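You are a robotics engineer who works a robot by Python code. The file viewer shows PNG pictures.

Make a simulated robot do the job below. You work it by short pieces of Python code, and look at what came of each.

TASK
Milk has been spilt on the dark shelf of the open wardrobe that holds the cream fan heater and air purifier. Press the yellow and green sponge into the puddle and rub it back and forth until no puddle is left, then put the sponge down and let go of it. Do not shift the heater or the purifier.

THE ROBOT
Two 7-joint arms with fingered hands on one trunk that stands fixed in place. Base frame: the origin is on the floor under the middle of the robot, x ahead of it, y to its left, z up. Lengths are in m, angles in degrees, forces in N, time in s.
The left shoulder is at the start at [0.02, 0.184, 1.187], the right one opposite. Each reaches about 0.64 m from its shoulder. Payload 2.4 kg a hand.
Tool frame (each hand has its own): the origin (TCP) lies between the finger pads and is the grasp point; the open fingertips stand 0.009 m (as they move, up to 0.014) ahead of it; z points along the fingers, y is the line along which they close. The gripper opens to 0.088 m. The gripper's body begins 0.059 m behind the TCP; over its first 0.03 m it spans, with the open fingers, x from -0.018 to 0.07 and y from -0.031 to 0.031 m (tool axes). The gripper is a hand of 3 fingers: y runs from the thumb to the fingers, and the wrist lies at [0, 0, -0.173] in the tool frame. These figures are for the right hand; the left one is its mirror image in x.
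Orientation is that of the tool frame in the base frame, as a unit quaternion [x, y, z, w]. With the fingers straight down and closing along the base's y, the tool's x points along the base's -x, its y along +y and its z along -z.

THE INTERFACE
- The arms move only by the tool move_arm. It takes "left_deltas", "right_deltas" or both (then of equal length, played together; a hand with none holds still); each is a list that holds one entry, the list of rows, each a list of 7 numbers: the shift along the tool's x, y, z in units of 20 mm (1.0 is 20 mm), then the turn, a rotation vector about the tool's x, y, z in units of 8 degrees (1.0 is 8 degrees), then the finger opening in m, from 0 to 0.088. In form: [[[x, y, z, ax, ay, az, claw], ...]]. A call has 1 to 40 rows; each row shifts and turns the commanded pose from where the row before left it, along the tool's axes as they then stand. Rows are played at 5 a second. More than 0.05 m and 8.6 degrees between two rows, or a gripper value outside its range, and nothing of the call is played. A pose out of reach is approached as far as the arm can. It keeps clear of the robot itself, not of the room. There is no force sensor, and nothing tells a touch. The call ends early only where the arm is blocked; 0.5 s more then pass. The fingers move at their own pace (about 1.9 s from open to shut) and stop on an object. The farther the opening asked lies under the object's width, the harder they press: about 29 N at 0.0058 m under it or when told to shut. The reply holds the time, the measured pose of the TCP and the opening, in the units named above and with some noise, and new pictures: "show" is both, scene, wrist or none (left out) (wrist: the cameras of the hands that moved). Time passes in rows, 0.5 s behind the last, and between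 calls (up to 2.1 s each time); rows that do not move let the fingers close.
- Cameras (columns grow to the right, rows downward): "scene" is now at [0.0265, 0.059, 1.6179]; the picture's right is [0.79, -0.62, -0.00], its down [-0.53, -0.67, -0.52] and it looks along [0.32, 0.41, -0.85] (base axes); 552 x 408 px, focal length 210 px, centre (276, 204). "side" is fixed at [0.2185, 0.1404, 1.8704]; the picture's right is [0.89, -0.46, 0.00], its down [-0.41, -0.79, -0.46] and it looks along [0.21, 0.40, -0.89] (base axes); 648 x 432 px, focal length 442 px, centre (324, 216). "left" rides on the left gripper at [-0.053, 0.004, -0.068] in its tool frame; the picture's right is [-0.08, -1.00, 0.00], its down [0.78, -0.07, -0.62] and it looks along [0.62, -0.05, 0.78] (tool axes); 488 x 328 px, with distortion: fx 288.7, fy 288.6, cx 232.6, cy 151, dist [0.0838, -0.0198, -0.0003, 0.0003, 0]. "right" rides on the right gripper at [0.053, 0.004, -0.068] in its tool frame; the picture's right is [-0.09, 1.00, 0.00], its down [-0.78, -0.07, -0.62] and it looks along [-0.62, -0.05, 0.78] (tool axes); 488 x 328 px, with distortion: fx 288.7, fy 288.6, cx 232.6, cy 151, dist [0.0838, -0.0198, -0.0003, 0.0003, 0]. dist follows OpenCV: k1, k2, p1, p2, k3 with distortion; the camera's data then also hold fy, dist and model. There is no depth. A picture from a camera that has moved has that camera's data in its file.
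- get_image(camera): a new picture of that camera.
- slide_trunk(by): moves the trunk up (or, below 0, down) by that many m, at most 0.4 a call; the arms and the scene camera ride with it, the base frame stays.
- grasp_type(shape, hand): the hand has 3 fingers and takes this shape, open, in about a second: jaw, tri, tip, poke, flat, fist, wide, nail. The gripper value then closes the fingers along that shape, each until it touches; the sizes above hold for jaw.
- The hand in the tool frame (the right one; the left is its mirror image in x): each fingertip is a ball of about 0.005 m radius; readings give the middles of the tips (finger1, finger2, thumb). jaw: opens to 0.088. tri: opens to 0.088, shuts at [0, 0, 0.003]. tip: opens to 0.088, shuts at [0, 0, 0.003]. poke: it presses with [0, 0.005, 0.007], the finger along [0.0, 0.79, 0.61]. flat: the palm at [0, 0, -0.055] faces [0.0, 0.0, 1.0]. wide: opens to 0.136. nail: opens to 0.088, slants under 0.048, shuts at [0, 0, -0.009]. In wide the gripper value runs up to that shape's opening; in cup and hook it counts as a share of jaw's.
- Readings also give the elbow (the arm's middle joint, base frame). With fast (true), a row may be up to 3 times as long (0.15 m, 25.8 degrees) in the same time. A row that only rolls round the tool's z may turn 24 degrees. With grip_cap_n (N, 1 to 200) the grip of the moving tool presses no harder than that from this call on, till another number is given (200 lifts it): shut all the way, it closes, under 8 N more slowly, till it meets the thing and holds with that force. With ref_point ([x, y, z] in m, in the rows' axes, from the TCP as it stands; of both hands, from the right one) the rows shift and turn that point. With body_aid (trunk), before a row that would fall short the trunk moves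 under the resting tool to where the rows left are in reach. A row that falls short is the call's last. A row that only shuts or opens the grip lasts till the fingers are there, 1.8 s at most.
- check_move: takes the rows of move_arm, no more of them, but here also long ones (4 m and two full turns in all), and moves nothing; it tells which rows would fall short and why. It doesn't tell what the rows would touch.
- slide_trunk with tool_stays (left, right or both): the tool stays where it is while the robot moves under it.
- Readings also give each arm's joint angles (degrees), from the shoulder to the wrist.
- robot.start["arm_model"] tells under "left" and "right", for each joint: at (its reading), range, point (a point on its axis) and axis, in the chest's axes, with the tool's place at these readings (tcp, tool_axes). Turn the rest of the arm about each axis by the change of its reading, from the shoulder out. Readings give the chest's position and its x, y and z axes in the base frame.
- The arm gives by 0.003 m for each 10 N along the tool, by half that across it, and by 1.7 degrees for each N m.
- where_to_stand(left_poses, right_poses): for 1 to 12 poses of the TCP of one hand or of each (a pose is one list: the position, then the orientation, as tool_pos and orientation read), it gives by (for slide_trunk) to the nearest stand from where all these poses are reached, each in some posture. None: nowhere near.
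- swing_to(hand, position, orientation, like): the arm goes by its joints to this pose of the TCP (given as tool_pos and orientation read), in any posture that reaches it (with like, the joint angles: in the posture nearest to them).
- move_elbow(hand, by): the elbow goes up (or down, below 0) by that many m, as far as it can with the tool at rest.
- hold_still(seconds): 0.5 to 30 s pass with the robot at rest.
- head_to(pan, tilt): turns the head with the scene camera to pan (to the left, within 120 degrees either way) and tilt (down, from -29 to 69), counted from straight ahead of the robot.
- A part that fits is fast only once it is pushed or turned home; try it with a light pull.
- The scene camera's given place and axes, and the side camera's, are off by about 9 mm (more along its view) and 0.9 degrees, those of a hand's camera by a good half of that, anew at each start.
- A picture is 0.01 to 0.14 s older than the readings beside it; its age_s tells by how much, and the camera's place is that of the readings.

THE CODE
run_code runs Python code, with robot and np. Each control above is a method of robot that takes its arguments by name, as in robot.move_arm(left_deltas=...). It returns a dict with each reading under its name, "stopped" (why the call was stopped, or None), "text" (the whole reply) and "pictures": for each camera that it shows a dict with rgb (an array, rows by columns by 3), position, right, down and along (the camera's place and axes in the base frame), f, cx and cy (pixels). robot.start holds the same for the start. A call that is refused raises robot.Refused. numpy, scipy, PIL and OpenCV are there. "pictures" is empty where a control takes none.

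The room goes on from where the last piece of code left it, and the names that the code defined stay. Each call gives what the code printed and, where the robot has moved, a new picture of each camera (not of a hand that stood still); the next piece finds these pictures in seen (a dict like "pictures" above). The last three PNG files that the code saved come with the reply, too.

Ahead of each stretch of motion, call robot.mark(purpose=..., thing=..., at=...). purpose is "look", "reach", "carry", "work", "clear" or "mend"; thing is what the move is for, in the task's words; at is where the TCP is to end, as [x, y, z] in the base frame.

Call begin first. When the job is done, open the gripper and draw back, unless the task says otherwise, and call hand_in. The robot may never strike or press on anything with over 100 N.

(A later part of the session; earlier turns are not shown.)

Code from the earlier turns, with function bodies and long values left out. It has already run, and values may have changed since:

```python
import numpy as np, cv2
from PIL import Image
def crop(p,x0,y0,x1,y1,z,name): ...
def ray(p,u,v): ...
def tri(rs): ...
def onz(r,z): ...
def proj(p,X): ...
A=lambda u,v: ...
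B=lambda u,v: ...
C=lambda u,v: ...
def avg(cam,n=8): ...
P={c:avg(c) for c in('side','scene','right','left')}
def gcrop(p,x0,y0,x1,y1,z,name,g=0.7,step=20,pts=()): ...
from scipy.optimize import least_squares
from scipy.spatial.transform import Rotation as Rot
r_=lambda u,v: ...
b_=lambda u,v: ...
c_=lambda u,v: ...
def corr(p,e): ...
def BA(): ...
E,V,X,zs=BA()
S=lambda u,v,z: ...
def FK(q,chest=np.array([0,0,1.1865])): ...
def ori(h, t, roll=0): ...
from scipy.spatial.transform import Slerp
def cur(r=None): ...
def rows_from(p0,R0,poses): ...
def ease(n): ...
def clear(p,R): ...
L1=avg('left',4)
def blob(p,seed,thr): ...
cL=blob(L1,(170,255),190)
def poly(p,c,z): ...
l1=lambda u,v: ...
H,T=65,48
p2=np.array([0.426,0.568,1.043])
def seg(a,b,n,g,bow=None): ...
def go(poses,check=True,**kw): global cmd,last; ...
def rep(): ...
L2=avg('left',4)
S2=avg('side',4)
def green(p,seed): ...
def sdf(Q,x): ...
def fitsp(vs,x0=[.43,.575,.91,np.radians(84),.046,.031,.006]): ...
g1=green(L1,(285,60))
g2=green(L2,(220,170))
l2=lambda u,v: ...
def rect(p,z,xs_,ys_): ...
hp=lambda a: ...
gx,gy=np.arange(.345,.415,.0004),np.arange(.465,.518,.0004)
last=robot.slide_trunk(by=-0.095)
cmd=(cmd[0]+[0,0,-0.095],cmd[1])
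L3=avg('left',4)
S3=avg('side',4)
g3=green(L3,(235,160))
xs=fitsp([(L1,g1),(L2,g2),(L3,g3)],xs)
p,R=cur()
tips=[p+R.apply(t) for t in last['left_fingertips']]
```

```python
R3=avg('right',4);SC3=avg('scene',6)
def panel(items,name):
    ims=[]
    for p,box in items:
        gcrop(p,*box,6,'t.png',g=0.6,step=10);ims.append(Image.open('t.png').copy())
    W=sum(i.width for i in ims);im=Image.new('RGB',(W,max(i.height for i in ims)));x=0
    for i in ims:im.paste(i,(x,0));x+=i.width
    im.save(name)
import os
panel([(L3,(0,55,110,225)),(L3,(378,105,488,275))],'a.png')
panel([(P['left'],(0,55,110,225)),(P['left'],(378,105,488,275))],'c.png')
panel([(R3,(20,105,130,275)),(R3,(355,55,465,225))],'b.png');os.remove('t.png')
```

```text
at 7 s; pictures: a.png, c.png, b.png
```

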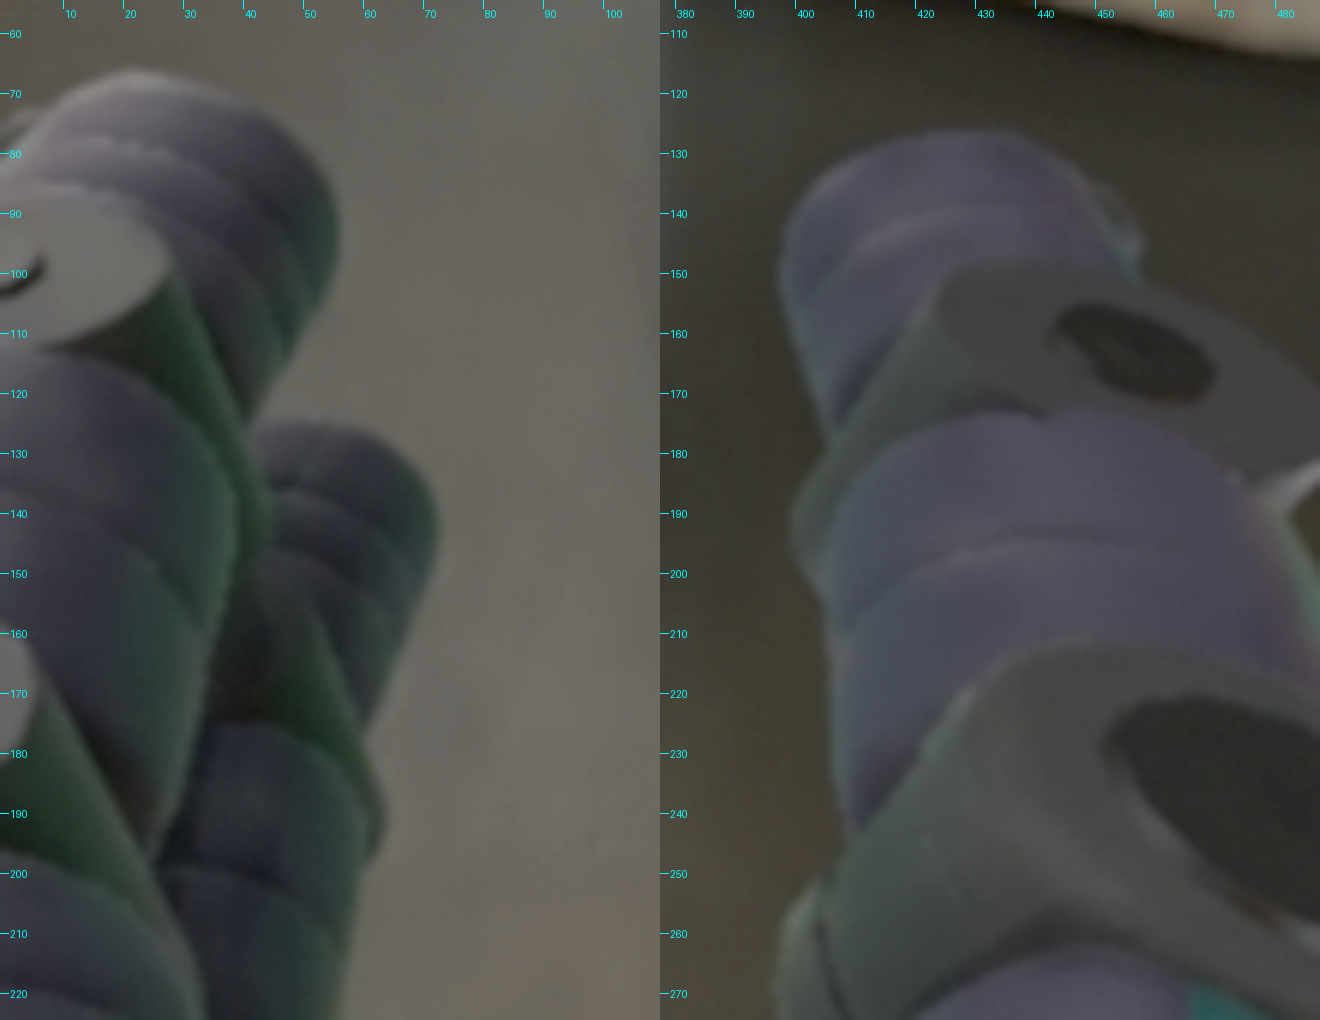

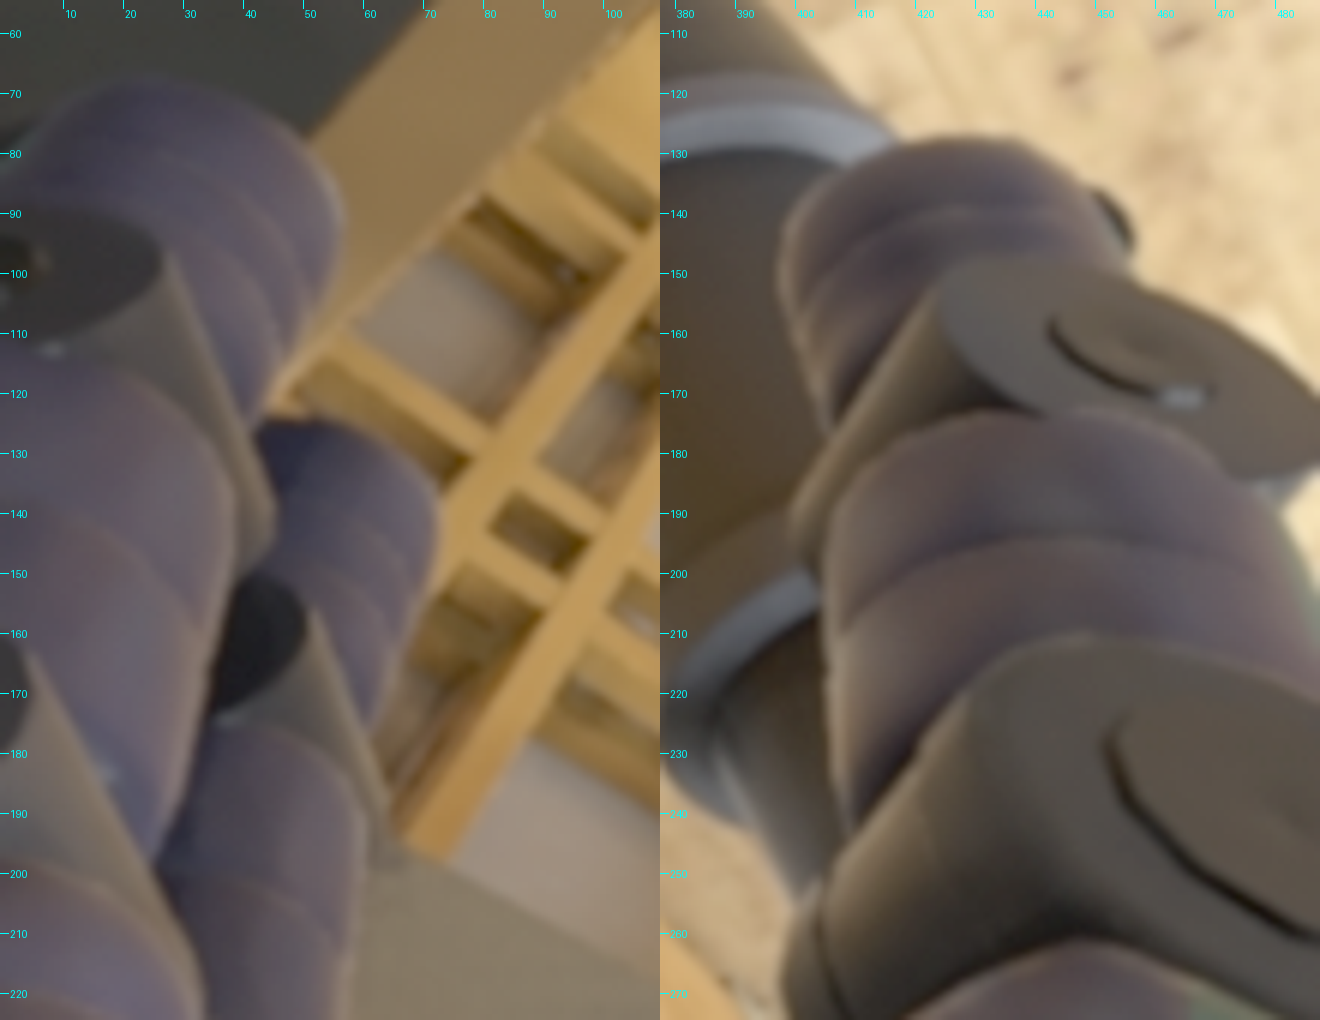

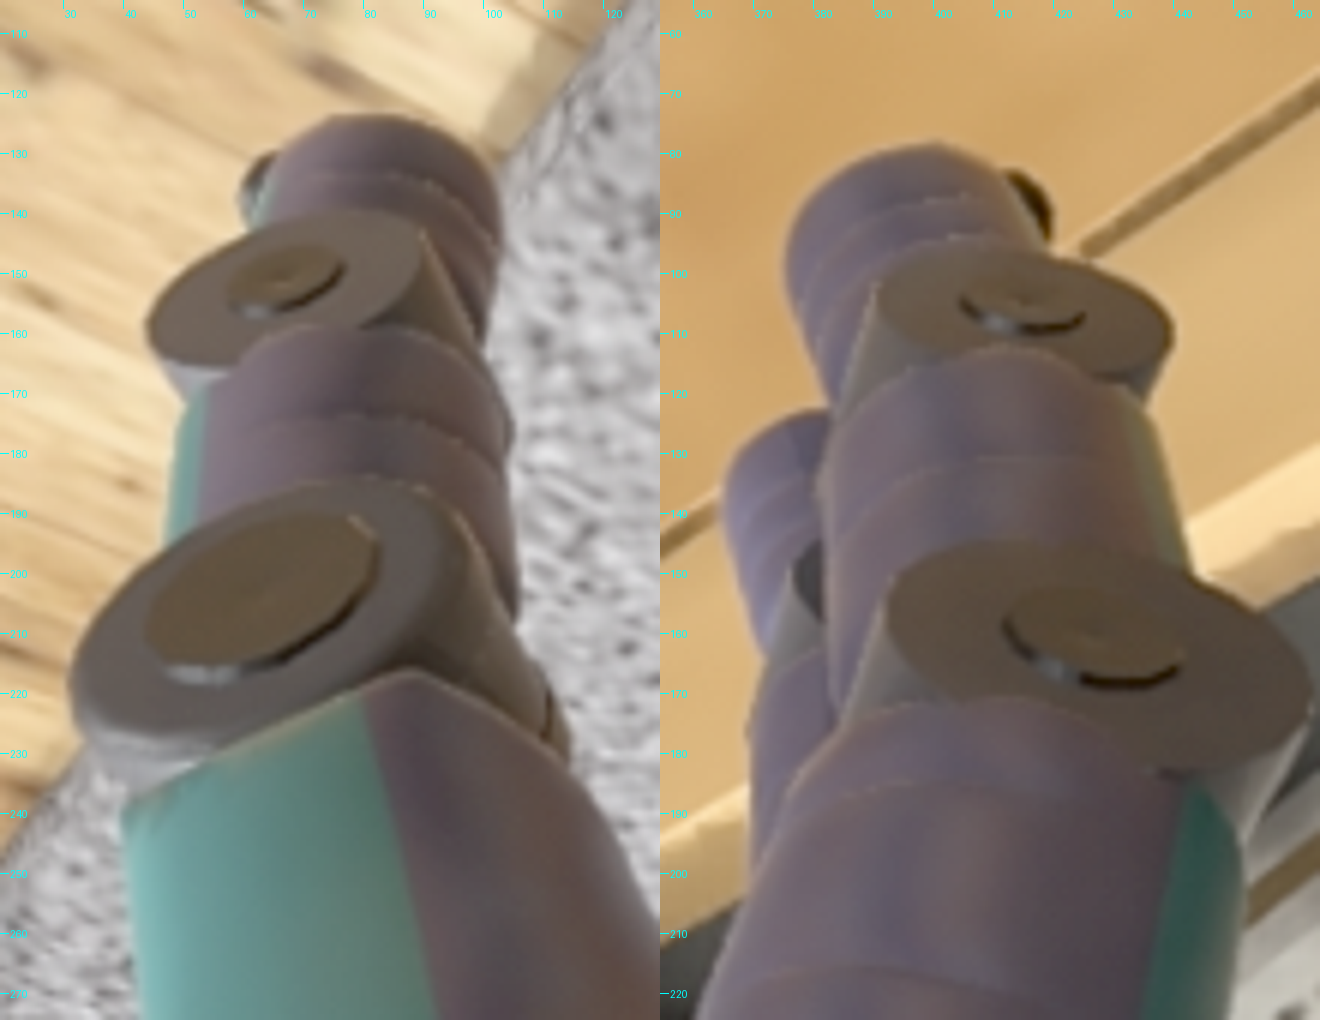

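```python
sil={'left':[[(22,66.5),(35,69),(45,75),(52,83),(56,93),(55,100),(10,72)],[(50,124.5),(60,126),(67,130),(71.5,137),(72.5,144)],[(397.3,150),(399,140),(404,134),(415,128.5),(427,126),(438,128),(447,135)]],
 'right':[[(399,78),(390,79.5),(380,84.5),(375,91),(373.7,99),(408,82)],[(378,123),(370,125.5),(365,130),(363,137)],[(66,129),(74,124),(84,123.5),(94,126),(100,132),(103,142)]]}
def intool(p,hand,r):
    t=np.array(r[hand+'_tool_pos']);Ri=Rot.from_quat(r[hand+'_orientation']).inv();q=dict(p)
    q['position']=Ri.apply(p['position']-t)
    for k in('right','down','along'):q[k]=Ri.apply(p[k])
    return q
CT={'left':intool(L3,'left',last),'right':intool(R3,'right',last)}
print({h:CT[h]['position'] for h in CT})
def f(x,free):
    r=[]
    for i,h in enumerate(('left','right')):
        e=x[6*i:6*i+6];c=corr(CT[h],e);r+=list(e/np.array([.003,.003,.007,.005,.005,.005]))
        for t,pts in zip(last[h+'_fingertips'],sil[h]):
            t=np.array(t)+[0,np.sign(t[1])*x[13],x[14]]
            for uv in pts:
                o,d=ray(c,*uv);r.append((np.linalg.norm(np.cross(t-o,d))-x[12])/0.0004)
    return np.r_[r,(x[12]-.0053)/.001,x[13]/free,x[14]/free]
for free in(.0002,.001):
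    o=least_squares(f,np.r_[np.zeros(12),.005,0,0],args=(free,),x_scale=.005);x=o.x
    sd=np.sqrt(np.diag(np.linalg.inv(o.jac.T@o.jac)))
    print(o.cost,'left',x[:3],np.degrees(x[3:6]),sd[:3],'right',x[6:9],np.degrees(x[9:12]),x[12:])
    eL,eR=x[:6],x[6:12]
    xs2=fitsp([(corr(L1,eL),g1),(corr(L2,eL),g2),(corr(L3,eL),g3)],xs)
    a,b=corr(L1,eL),corr(L2,eL)
    t2=lambda u1,v1,u2,v2:tri([ray(a,u1/3-.5,v1/3-.5),ray(b,u2/3-.5,v2/3-.5)])[0]
    print('foot',t2(437,222,210,533),'pin',t2(1288,257,1160,619))
    print('right cam shelf corner',tri([ray(corr(P['right'],eR),319.5,157.5),ray(corr(R3,eR),342,219.5)]))
    for z in(.875,.88,.885,.89):print(z,poly(a,cL,z)[1:],[round(float(sdf(onz(ray(a,u/3-.5,v/3-.5),z)[None,:2],xs2)[0]),4) for u,v in[(705,170),(745,290),(860,371),(940,345)]])
gcrop(R3,280,130,400,260,6,'a.png',step=10)
```

```text
{'left': array([-0.0523,  0.0031, -0.067 ]), 'right': array([ 0.0514,  0.0056, -0.0687])}
11.779215870087887 left [-0.0013  0.0016  0.0108] [-0.0526 -0.121   0.2237] [0.0005 0.0005 0.0005] right [-0.0018  0.0023 -0.0078] [-0.083   0.1    -0.5859] [0.0055 0.0001 0.    ]
centre [0.4273 0.5732 0.9088] heading 83.55612726907026 size [0.0956 0.0656] r 0.008913075563522176 rms px 1.0901182109117276
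foot [0.319  0.6146 0.8822] pin [0.5388 0.5027 0.8882]
right cam shelf corner (array([0.448 , 0.13  , 0.8869]), [0.0002, 0.0002])
0.875 (array([0.2805, 0.4635]), np.float64(0.038370340318678045)) [-0.0024, -0.0019, 0.0016, 0.0014]
0.88 (array([0.2815, 0.464 ]), np.float64(0.037600602846001877)) [-0.0013, -0.0008, 0.0025, 0.0023]
0.885 (array([0.2825, 0.4645]), np.float64(0.03683086484475486)) [-0.0001, 0.0004, 0.0034, 0.0032]
0.89 (array([0.2835, 0.465 ]), np.float64(0.03606112661240684)) [0.001, 0.0015, 0.0043, 0.0041]
10.950607569876214 left [-0.0013  0.0015  0.0097] [-0.0339 -0.0964  0.2069] [0.0005 0.0007 0.0013] right [-0.0018  0.0023 -0.0092] [-0.065   0.0789 -0.5664] [0.0056 0.0009 0.0003]
centre [0.4272 0.5732 0.9099] heading 83.56835131468998 size [0.0956 0.0656] r 0.00891856976870064 rms px 1.0813625494789298
foot [0.3189 0.6145 0.8832] pin [0.5388 0.5028 0.8894]
right cam shelf corner (array([0.447 , 0.1299, 0.8879]), [0.0002, 0.0002])
0.875 (array([0.2804, 0.4634]), np.float64(0.03852627483490967)) [-0.0027, -0.0022, 0.0014, 0.0012]
0.88 (array([0.2813, 0.4639]), np.float64(0.037756675772932805)) [-0.0016, -0.0011, 0.0023, 0.0021]
0.885 (array([0.2823, 0.4644]), np.float64(0.03698707732609277)) [-0.0004, 0.0001, 0.0032, 0.003]
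0.89 (array([0.2833, 0.4649]), np.float64(0.036217478324698)) [0.0007, 0.0012, 0.0041, 0.0039]
at 7 s; pictures: a.png
```

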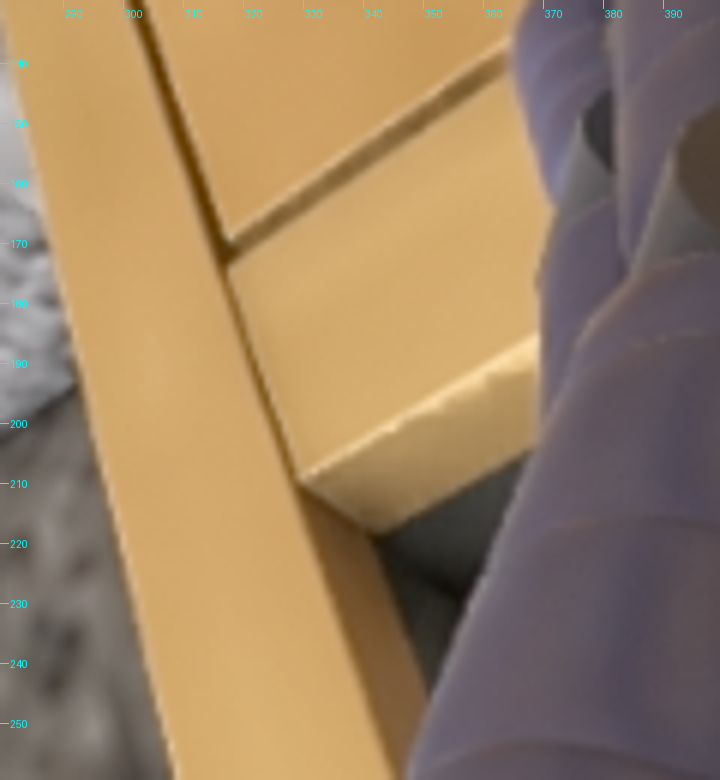

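```python
pg=np.array([0.4255,0.569,0.8985])
go(seg(cmd,(pg,ori(H,T)),5,0.088))
L4=avg('left',4)
g4=green(L4,(235,160))
fitsp([(corr(L1,eL),g1),(corr(L2,eL),g2),(corr(L3,eL),g3),(corr(L4,eL),g4)],xs2)
gcrop(L4,0,0,488,328,2,'a.png')
```

```text
stopped None pos [0.4277 0.5697 0.8987] cmd [0.4255 0.569  0.8985] rot err [0.18 0.27 0.02] open 0.0879 
 q [86.2, 18.6, -69.1, 40.6, 65.5, -27.2, 104.8] elbow [0.2373, 0.2843, 1.0684] chest [-0.0006, -0.0003, 1.0914] tips [[-0.0082, 0.0483, 0.0028], [0.0076, 0.0486, 0.0032], [0.0001, -0.0504, 0.003]]
centre [0.4262 0.5739 0.9065] heading 83.07469639919701 size [0.0987 0.0691] r 0.016644968170621412 rms px 5.201077772537166
at 8 s; pictures: scene, left, side, a.png
```

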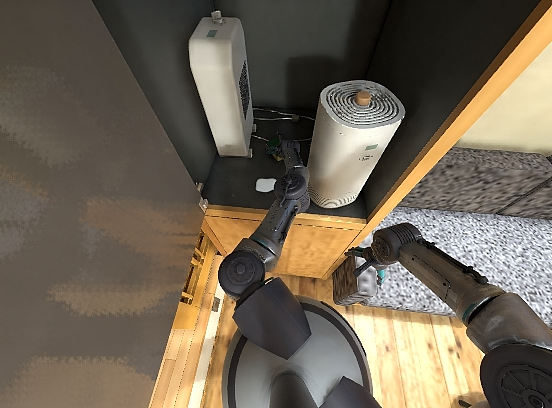

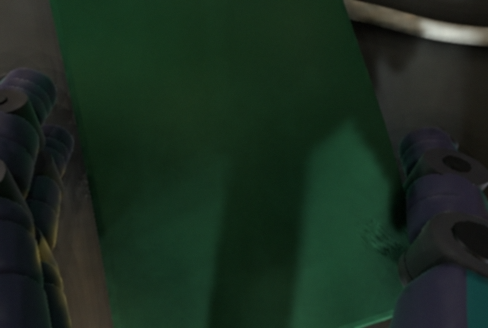

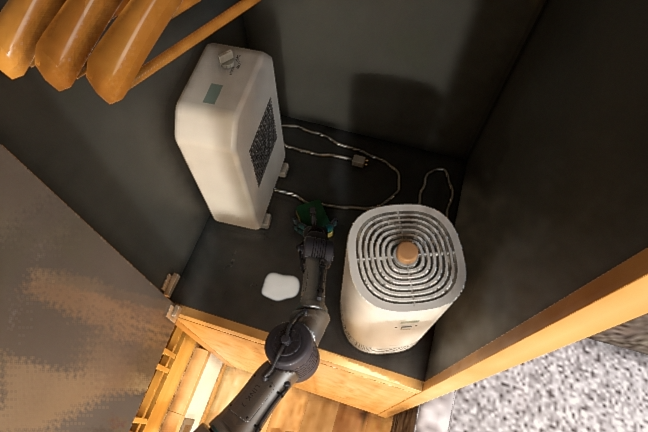

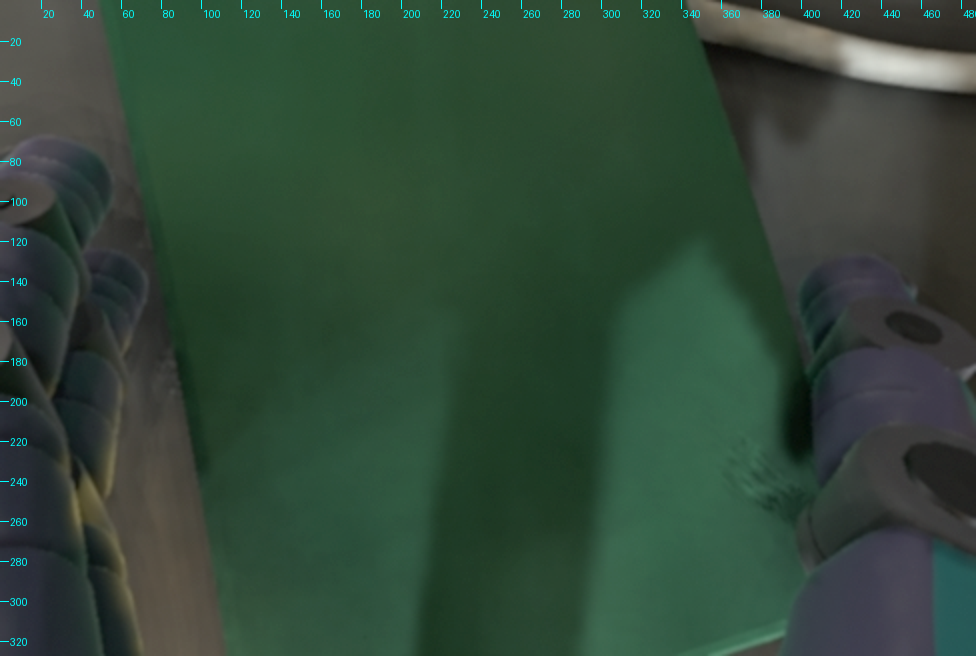

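```python
c4=corr(L4,eL)
for z in(.905,.907,.909,.911):
    x=xs2.copy();print(z,[round(float(sdf(onz(ray(c4,*uv),z)[None,:2],x)[0]),4) for uv in[(52,5),(90,190),(111,320),(344,5),(383,120),(360,322)]])
go([(cmd[0],cmd[1],0.045)],check=False)
L5=avg('left',4);S5=avg('side',4)
gcrop(L5,0,0,488,328,2,'a.png');gcrop(S5,260,170,370,290,8,'b.png')
```

```text
0.905 [0.0029, 0.0035, 0.0041, 0.0016, 0.0012, 0.0021]
0.907 [0.0021, 0.0027, 0.0033, 0.0002, -0.0001, 0.0011]
0.909 [0.0013, 0.0019, 0.0025, -0.0011, -0.0014, 0.0002]
0.911 [0.0006, 0.0011, 0.0017, -0.0024, -0.0027, -0.0008]
stopped None pos [0.4281 0.5698 0.8987] cmd [0.4255 0.569  0.8985] rot err [0.18 0.27 0.02] open 0.0595 
 q [86.1, 18.7, -69.2, 40.3, 65.4, -27.3, 105.0] elbow [0.2373, 0.2843, 1.0684] chest [-0.0006, -0.0003, 1.0914] tips [[-0.0075, 0.0337, 0.0035], [0.0073, 0.0346, 0.0039], [-0.0006, -0.0346, 0.0033]]
at 10 s; pictures: scene, left, side, a.png, b.png
```

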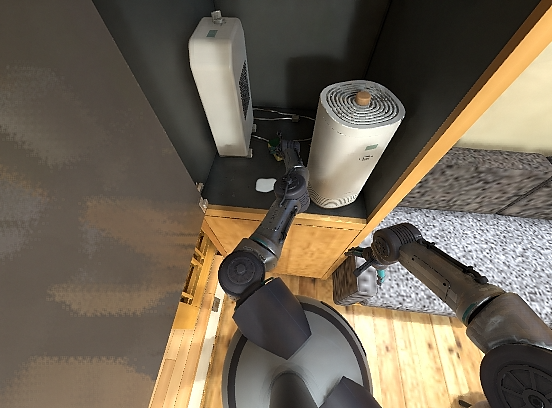

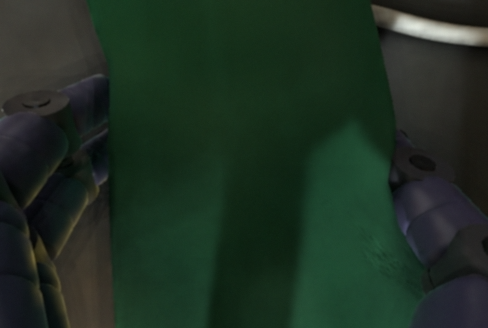

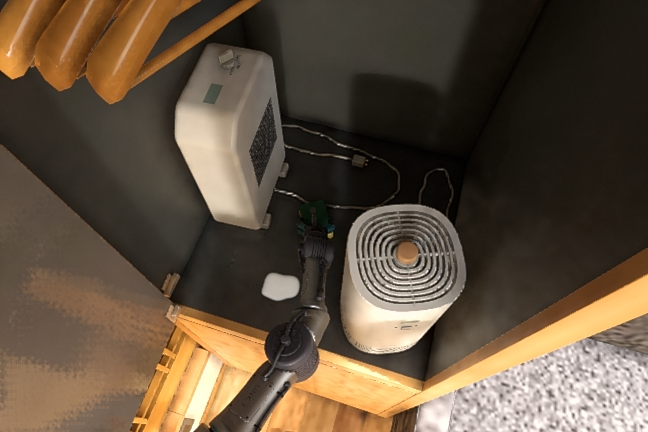

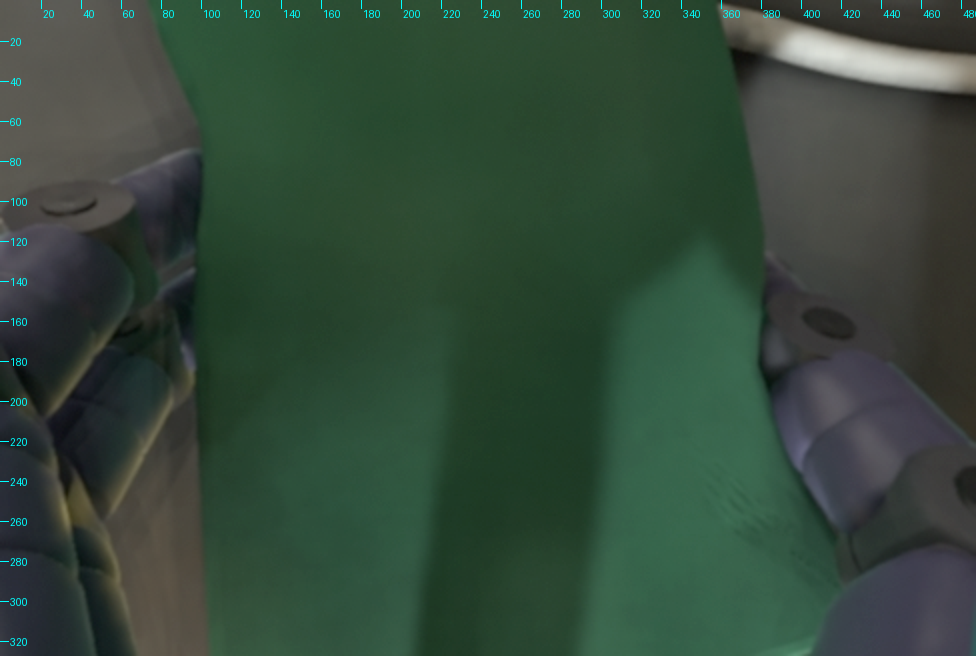

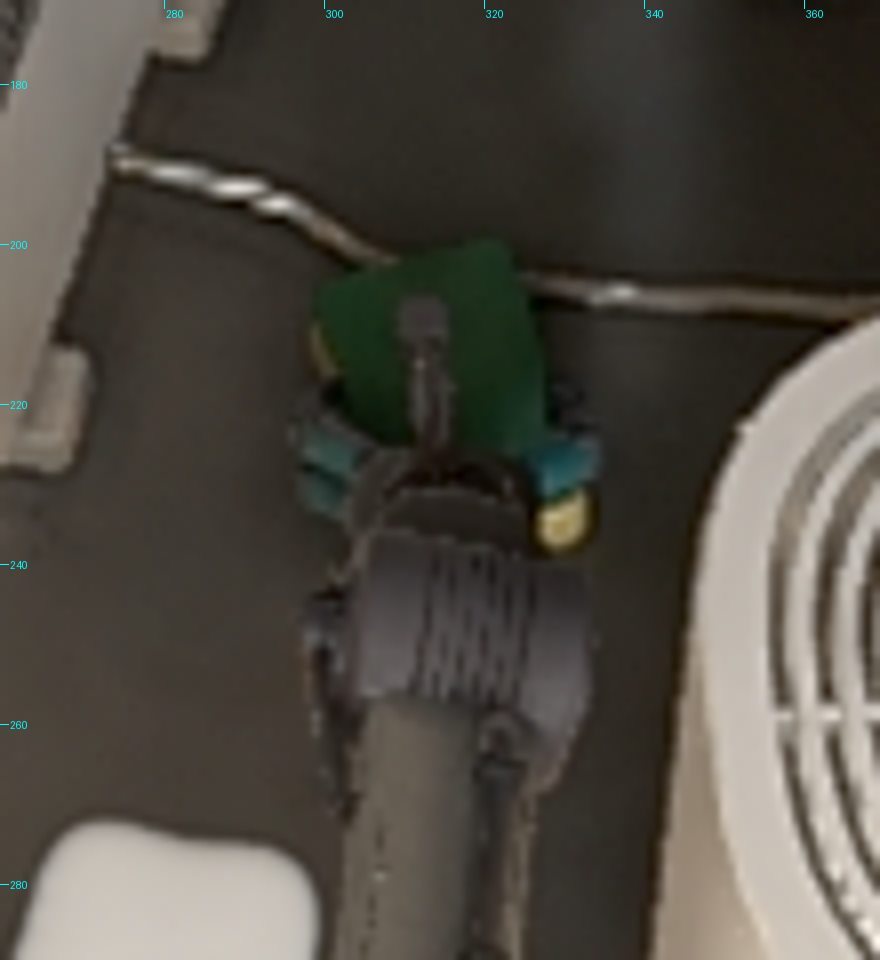

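```python
Qp,cp,rp=poly(corr(L1,eL),cL,0.880);print(cp,rp)
for hd in(-45,-30,-15):
    u=np.array([np.cos(np.radians(hd)),np.sin(np.radians(hd))]);v=np.array([-u[1],u[0]]);print(hd,((Q_:=Qp-cp)@u).min(),(Q_@u).max(),(Q_@v).min(),(Q_@v).max())
Hw=52
a=cmd[0].copy();zg=a[2]
b=np.array([cp[0]-0.003,cp[1]-0.003,zg+0.018])
c1=a+[-0.005,-0.005,0.045];c2=b+[0.03,0.03,0.022]
poses=[]
for u in ease(11):
    p=(1-u)**3*a+3*u*(1-u)**2*c1+3*u*u*(1-u)*c2+u**3*b
    poses.append((p,ori(H+(Hw-H)*u,T),0.045))
print([clear(p,R) for p,R,g in poses][::2])
robot.mark(purpose='carry',thing='yellow and green sponge to the puddle',at=b.tolist())
go(poses)
L6=avg('left',4);S6=avg('side',4);SC6=avg('scene',4)
gcrop(S6,210,190,380,350,6,'b.png');gcrop(SC6,200,120,350,250,7,'c.png')
```

```text
[0.2813 0.4639] 0.037756675772932805
-45 -0.04024774669698827 0.04349336312598028 -0.033700082347635635 0.032456669996442866
-30 -0.04253724223613837 0.04399208326441631 -0.03281424749850153 0.03280269512580711
-15 -0.04460178728984114 0.044201748593993395 -0.03172877305621577 0.03745392729469953
[(np.float64(0.009), np.float64(0.067)), (np.float64(0.014), np.float64(0.064)), (np.float64(0.034), np.float64(0.056)), (np.float64(0.059), np.float64(0.075)), (np.float64(0.071), np.float64(0.106)), (np.float64(0.075), np.float64(0.124))]
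stopped None pos [0.2787 0.4606 0.9162] cmd [0.2783 0.4609 0.9165] rot err [0.16 0.26 0.2 ] open 0.0347 
 q [157.8, 44.7, -31.1, 125.4, 23.8, 43.7, 57.9] elbow [0.0985, 0.3617, 1.231] chest [-0.0007, -0.0002, 1.0914] tips [[-0.0084, 0.0222, 0.0051], [0.0082, 0.0219, 0.0053], [0.0003, -0.0268, 0.0041]]
at 12 s; pictures: scene, left, side, b.png, c.png
```

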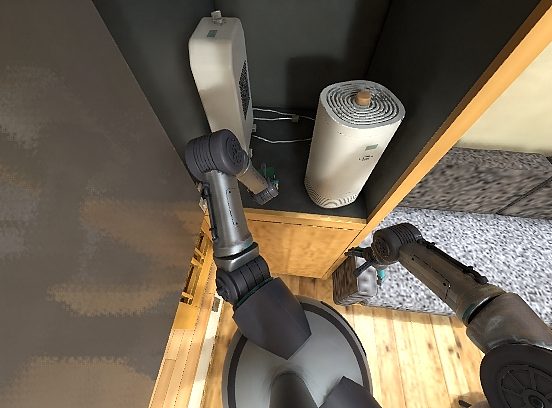

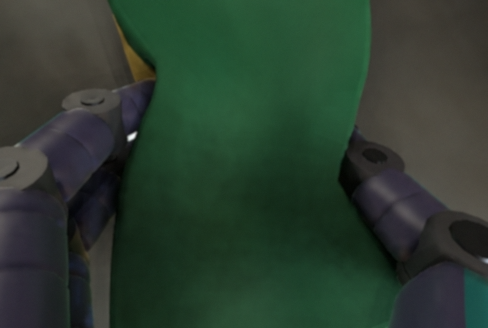

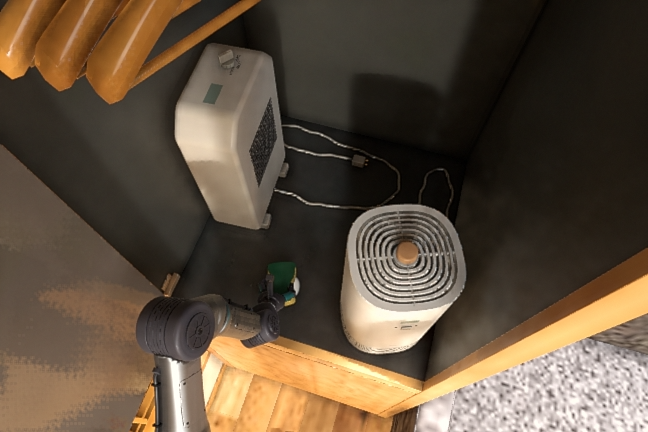

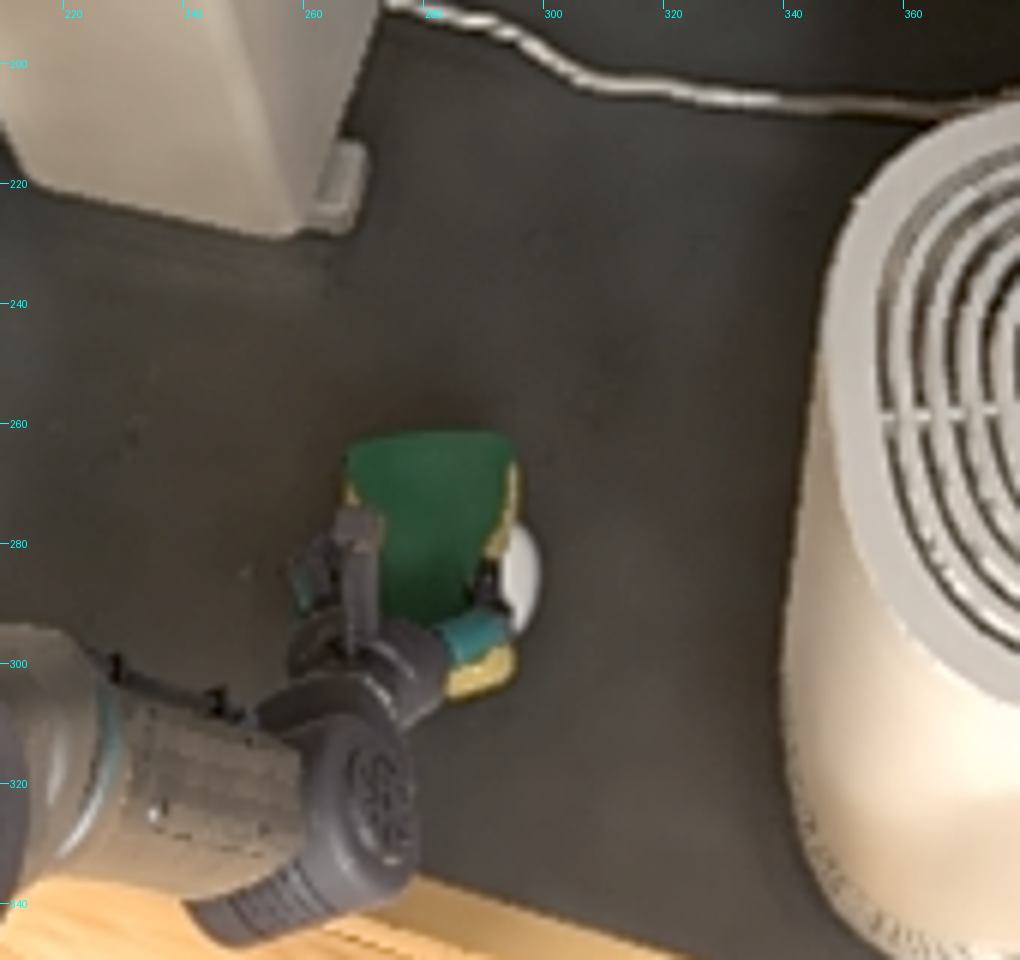

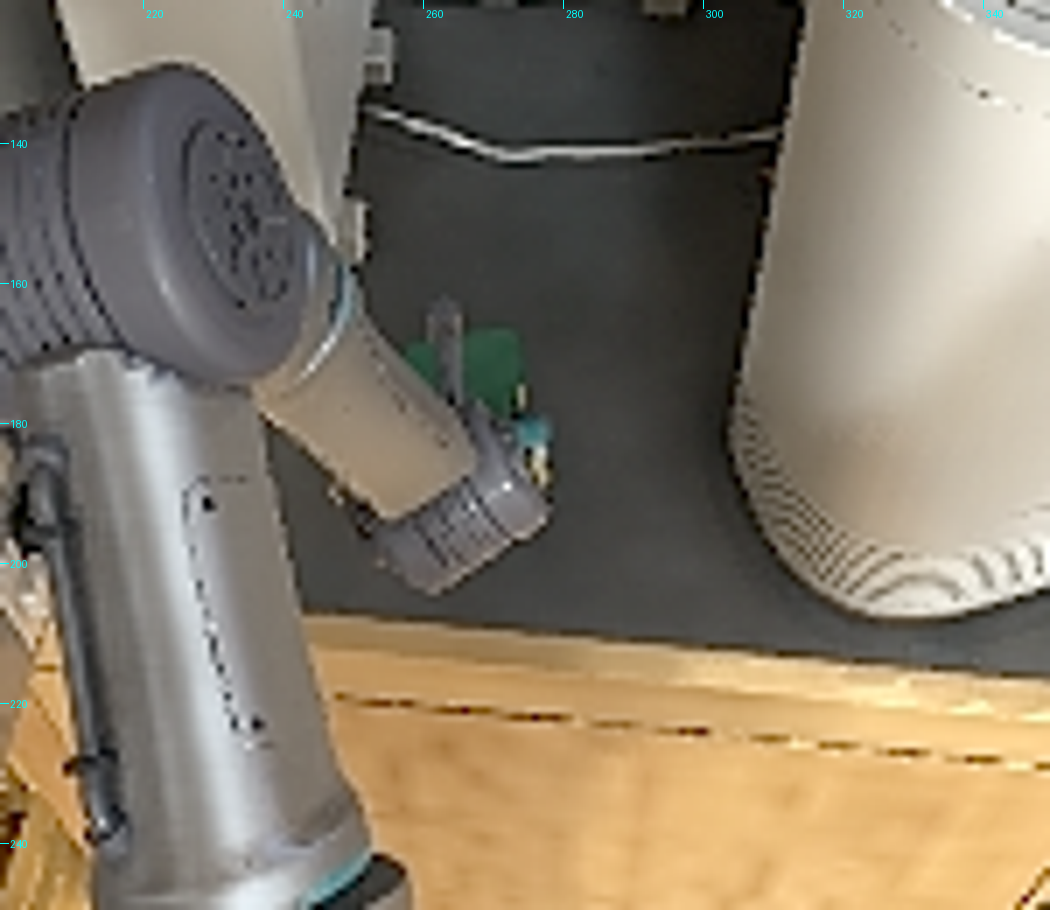

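```python
ud=np.array([np.cos(np.radians(-30)),np.sin(np.radians(-30)),0]);vd=np.array([-ud[1],ud[0],0])
zp=0.8965
c0=np.array([b[0],b[1],zp]);Rw=ori(Hw,T)
poses=[(c0+[0,0,dz],Rw,0.045) for dz in(0.011,0.004,0)]
n=10
for k in range(1,int(2.75*n)+2):
    ph=min(2*np.pi*k/n,5.5*np.pi)
    poses.append((c0+ud*0.042*np.sin(ph),Rw,0.045))
print(len(poses),min(clear(p,R)[0] for p,R,g in poses))
robot.mark(purpose='work',thing='rub the sponge in the milk puddle',at=poses[-1][0].tolist())
go(poses)
L7=avg('left',4);S7=avg('side',4);SC7=avg('scene',4)
gcrop(S7,210,220,360,350,7,'b.png');gcrop(SC7,210,140,330,230,8,'c.png');gcrop(L7,0,0,488,328,2,'a.png')
```

```text
31 0.036
stopped None pos [0.2425 0.4823 0.8968] cmd [0.242  0.4819 0.8965] rot err [0.16 0.26 0.2 ] open 0.0346 
 q [156.4, 45.8, -42.0, 126.1, 6.4, 43.2, 71.9] elbow [0.097, 0.368, 1.2274] chest [-0.0006, -0.0004, 1.0913] tips [[-0.0087, 0.0225, 0.0049], [0.0082, 0.0219, 0.0053], [0.0001, -0.0269, 0.0034]]
at 19 s; pictures: scene, left, side, b.png, c.png, a.png
```

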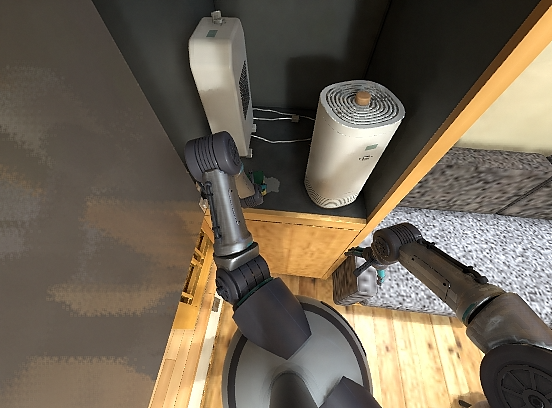

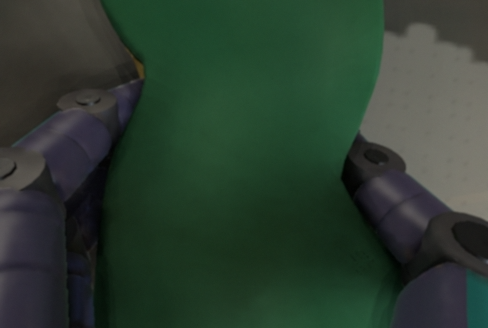

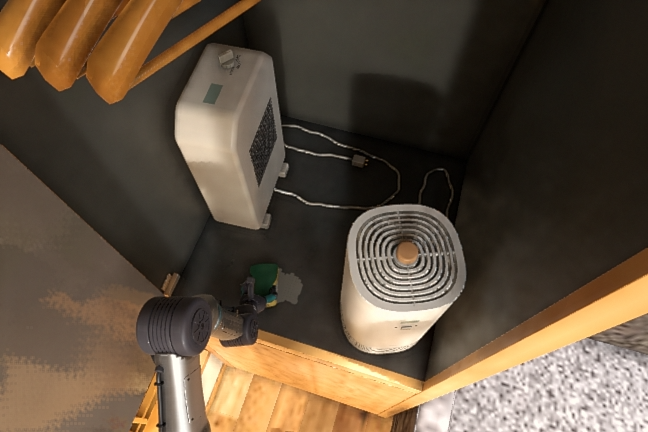

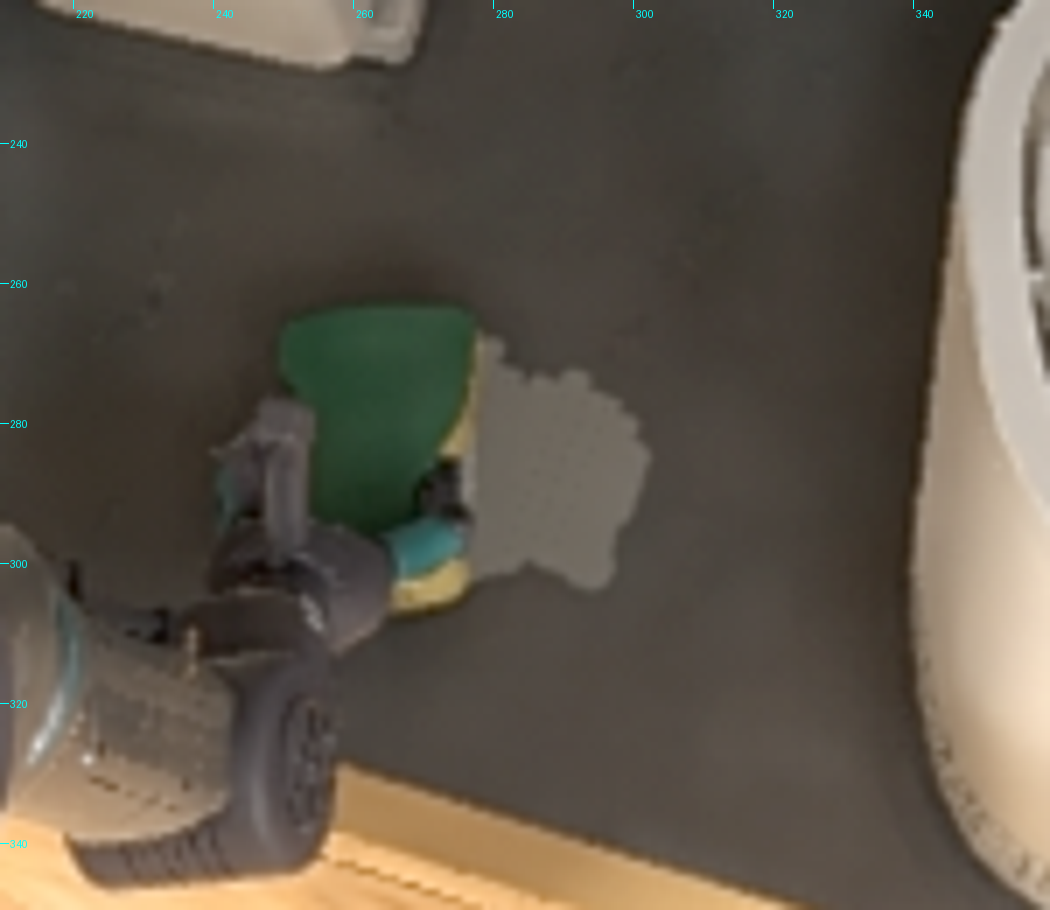

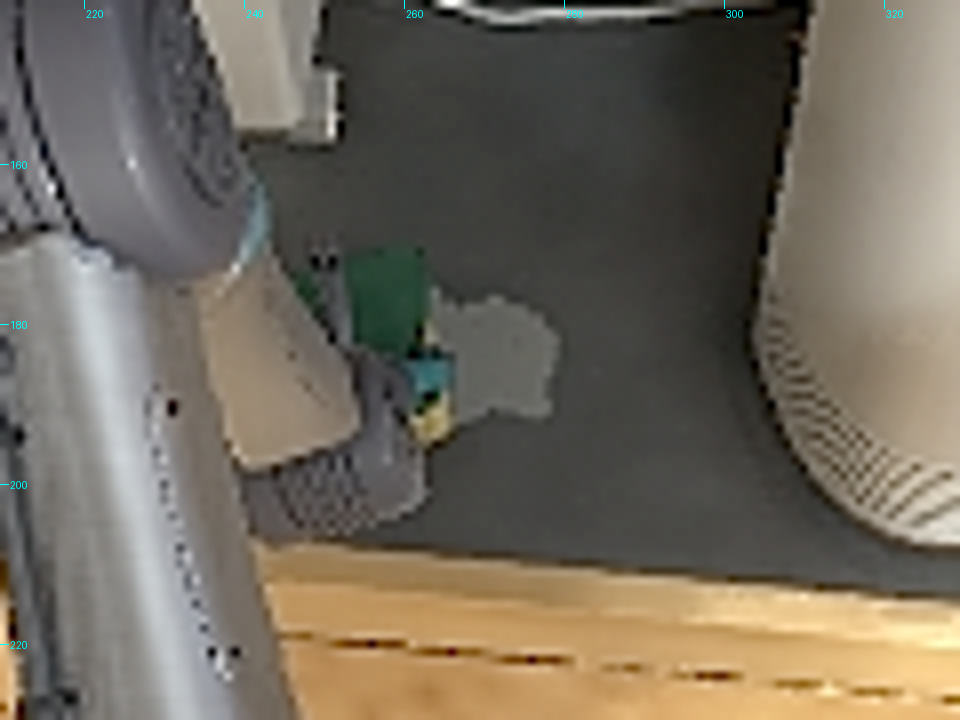

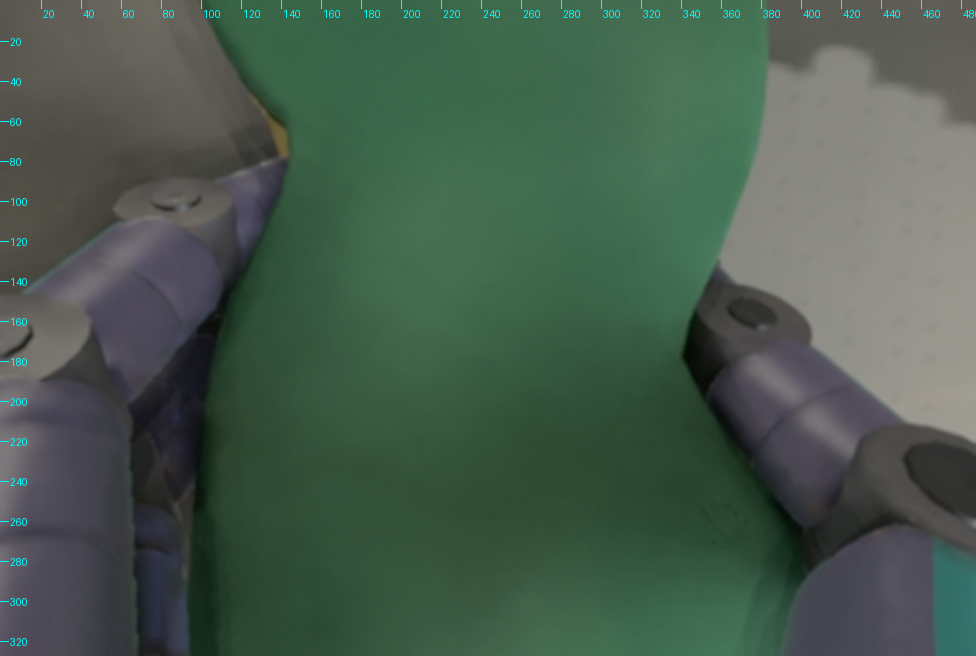

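```python
zp=0.8955
c0=np.array([b[0],b[1],zp]);n=10
poses=[]
for k in range(1,36):
    ph=2*np.pi*k/n
    amp=0.042+0.006*min(1,k/5)
    poses.append((c0-ud*amp*np.cos(ph)+vd*0.005*np.sin(ph),Rw,0.045))
print(len(poses),min(clear(p,R)[0] for p,R,g in poses))
robot.mark(purpose='work',thing='rub the sponge in the milk puddle',at=poses[-1][0].tolist())
go(poses)
L8=avg('left',4);S8=avg('side',4);SC8=avg('scene',4)
gcrop(S8,210,220,360,350,7,'b.png');gcrop(SC8,210,140,330,230,8,'c.png');gcrop(L8,0,0,488,328,2,'a.png')
```

```text
35 0.028
stopped None pos [0.3212 0.4365 0.8958] cmd [0.3199 0.4369 0.8955] rot err [0.25 0.18 0.08] open 0.0349 
 q [137.5, 31.7, -20.2, 118.6, 26.5, 40.7, 74.2] elbow [0.1722, 0.3187, 1.2237] chest [-0.0008, -0.0002, 1.0915] tips [[-0.0087, 0.0225, 0.0049], [0.0081, 0.0221, 0.0051], [0.0001, -0.0269, 0.0034]]
at 26 s; pictures: scene, left, side, b.png, c.png, a.png
```

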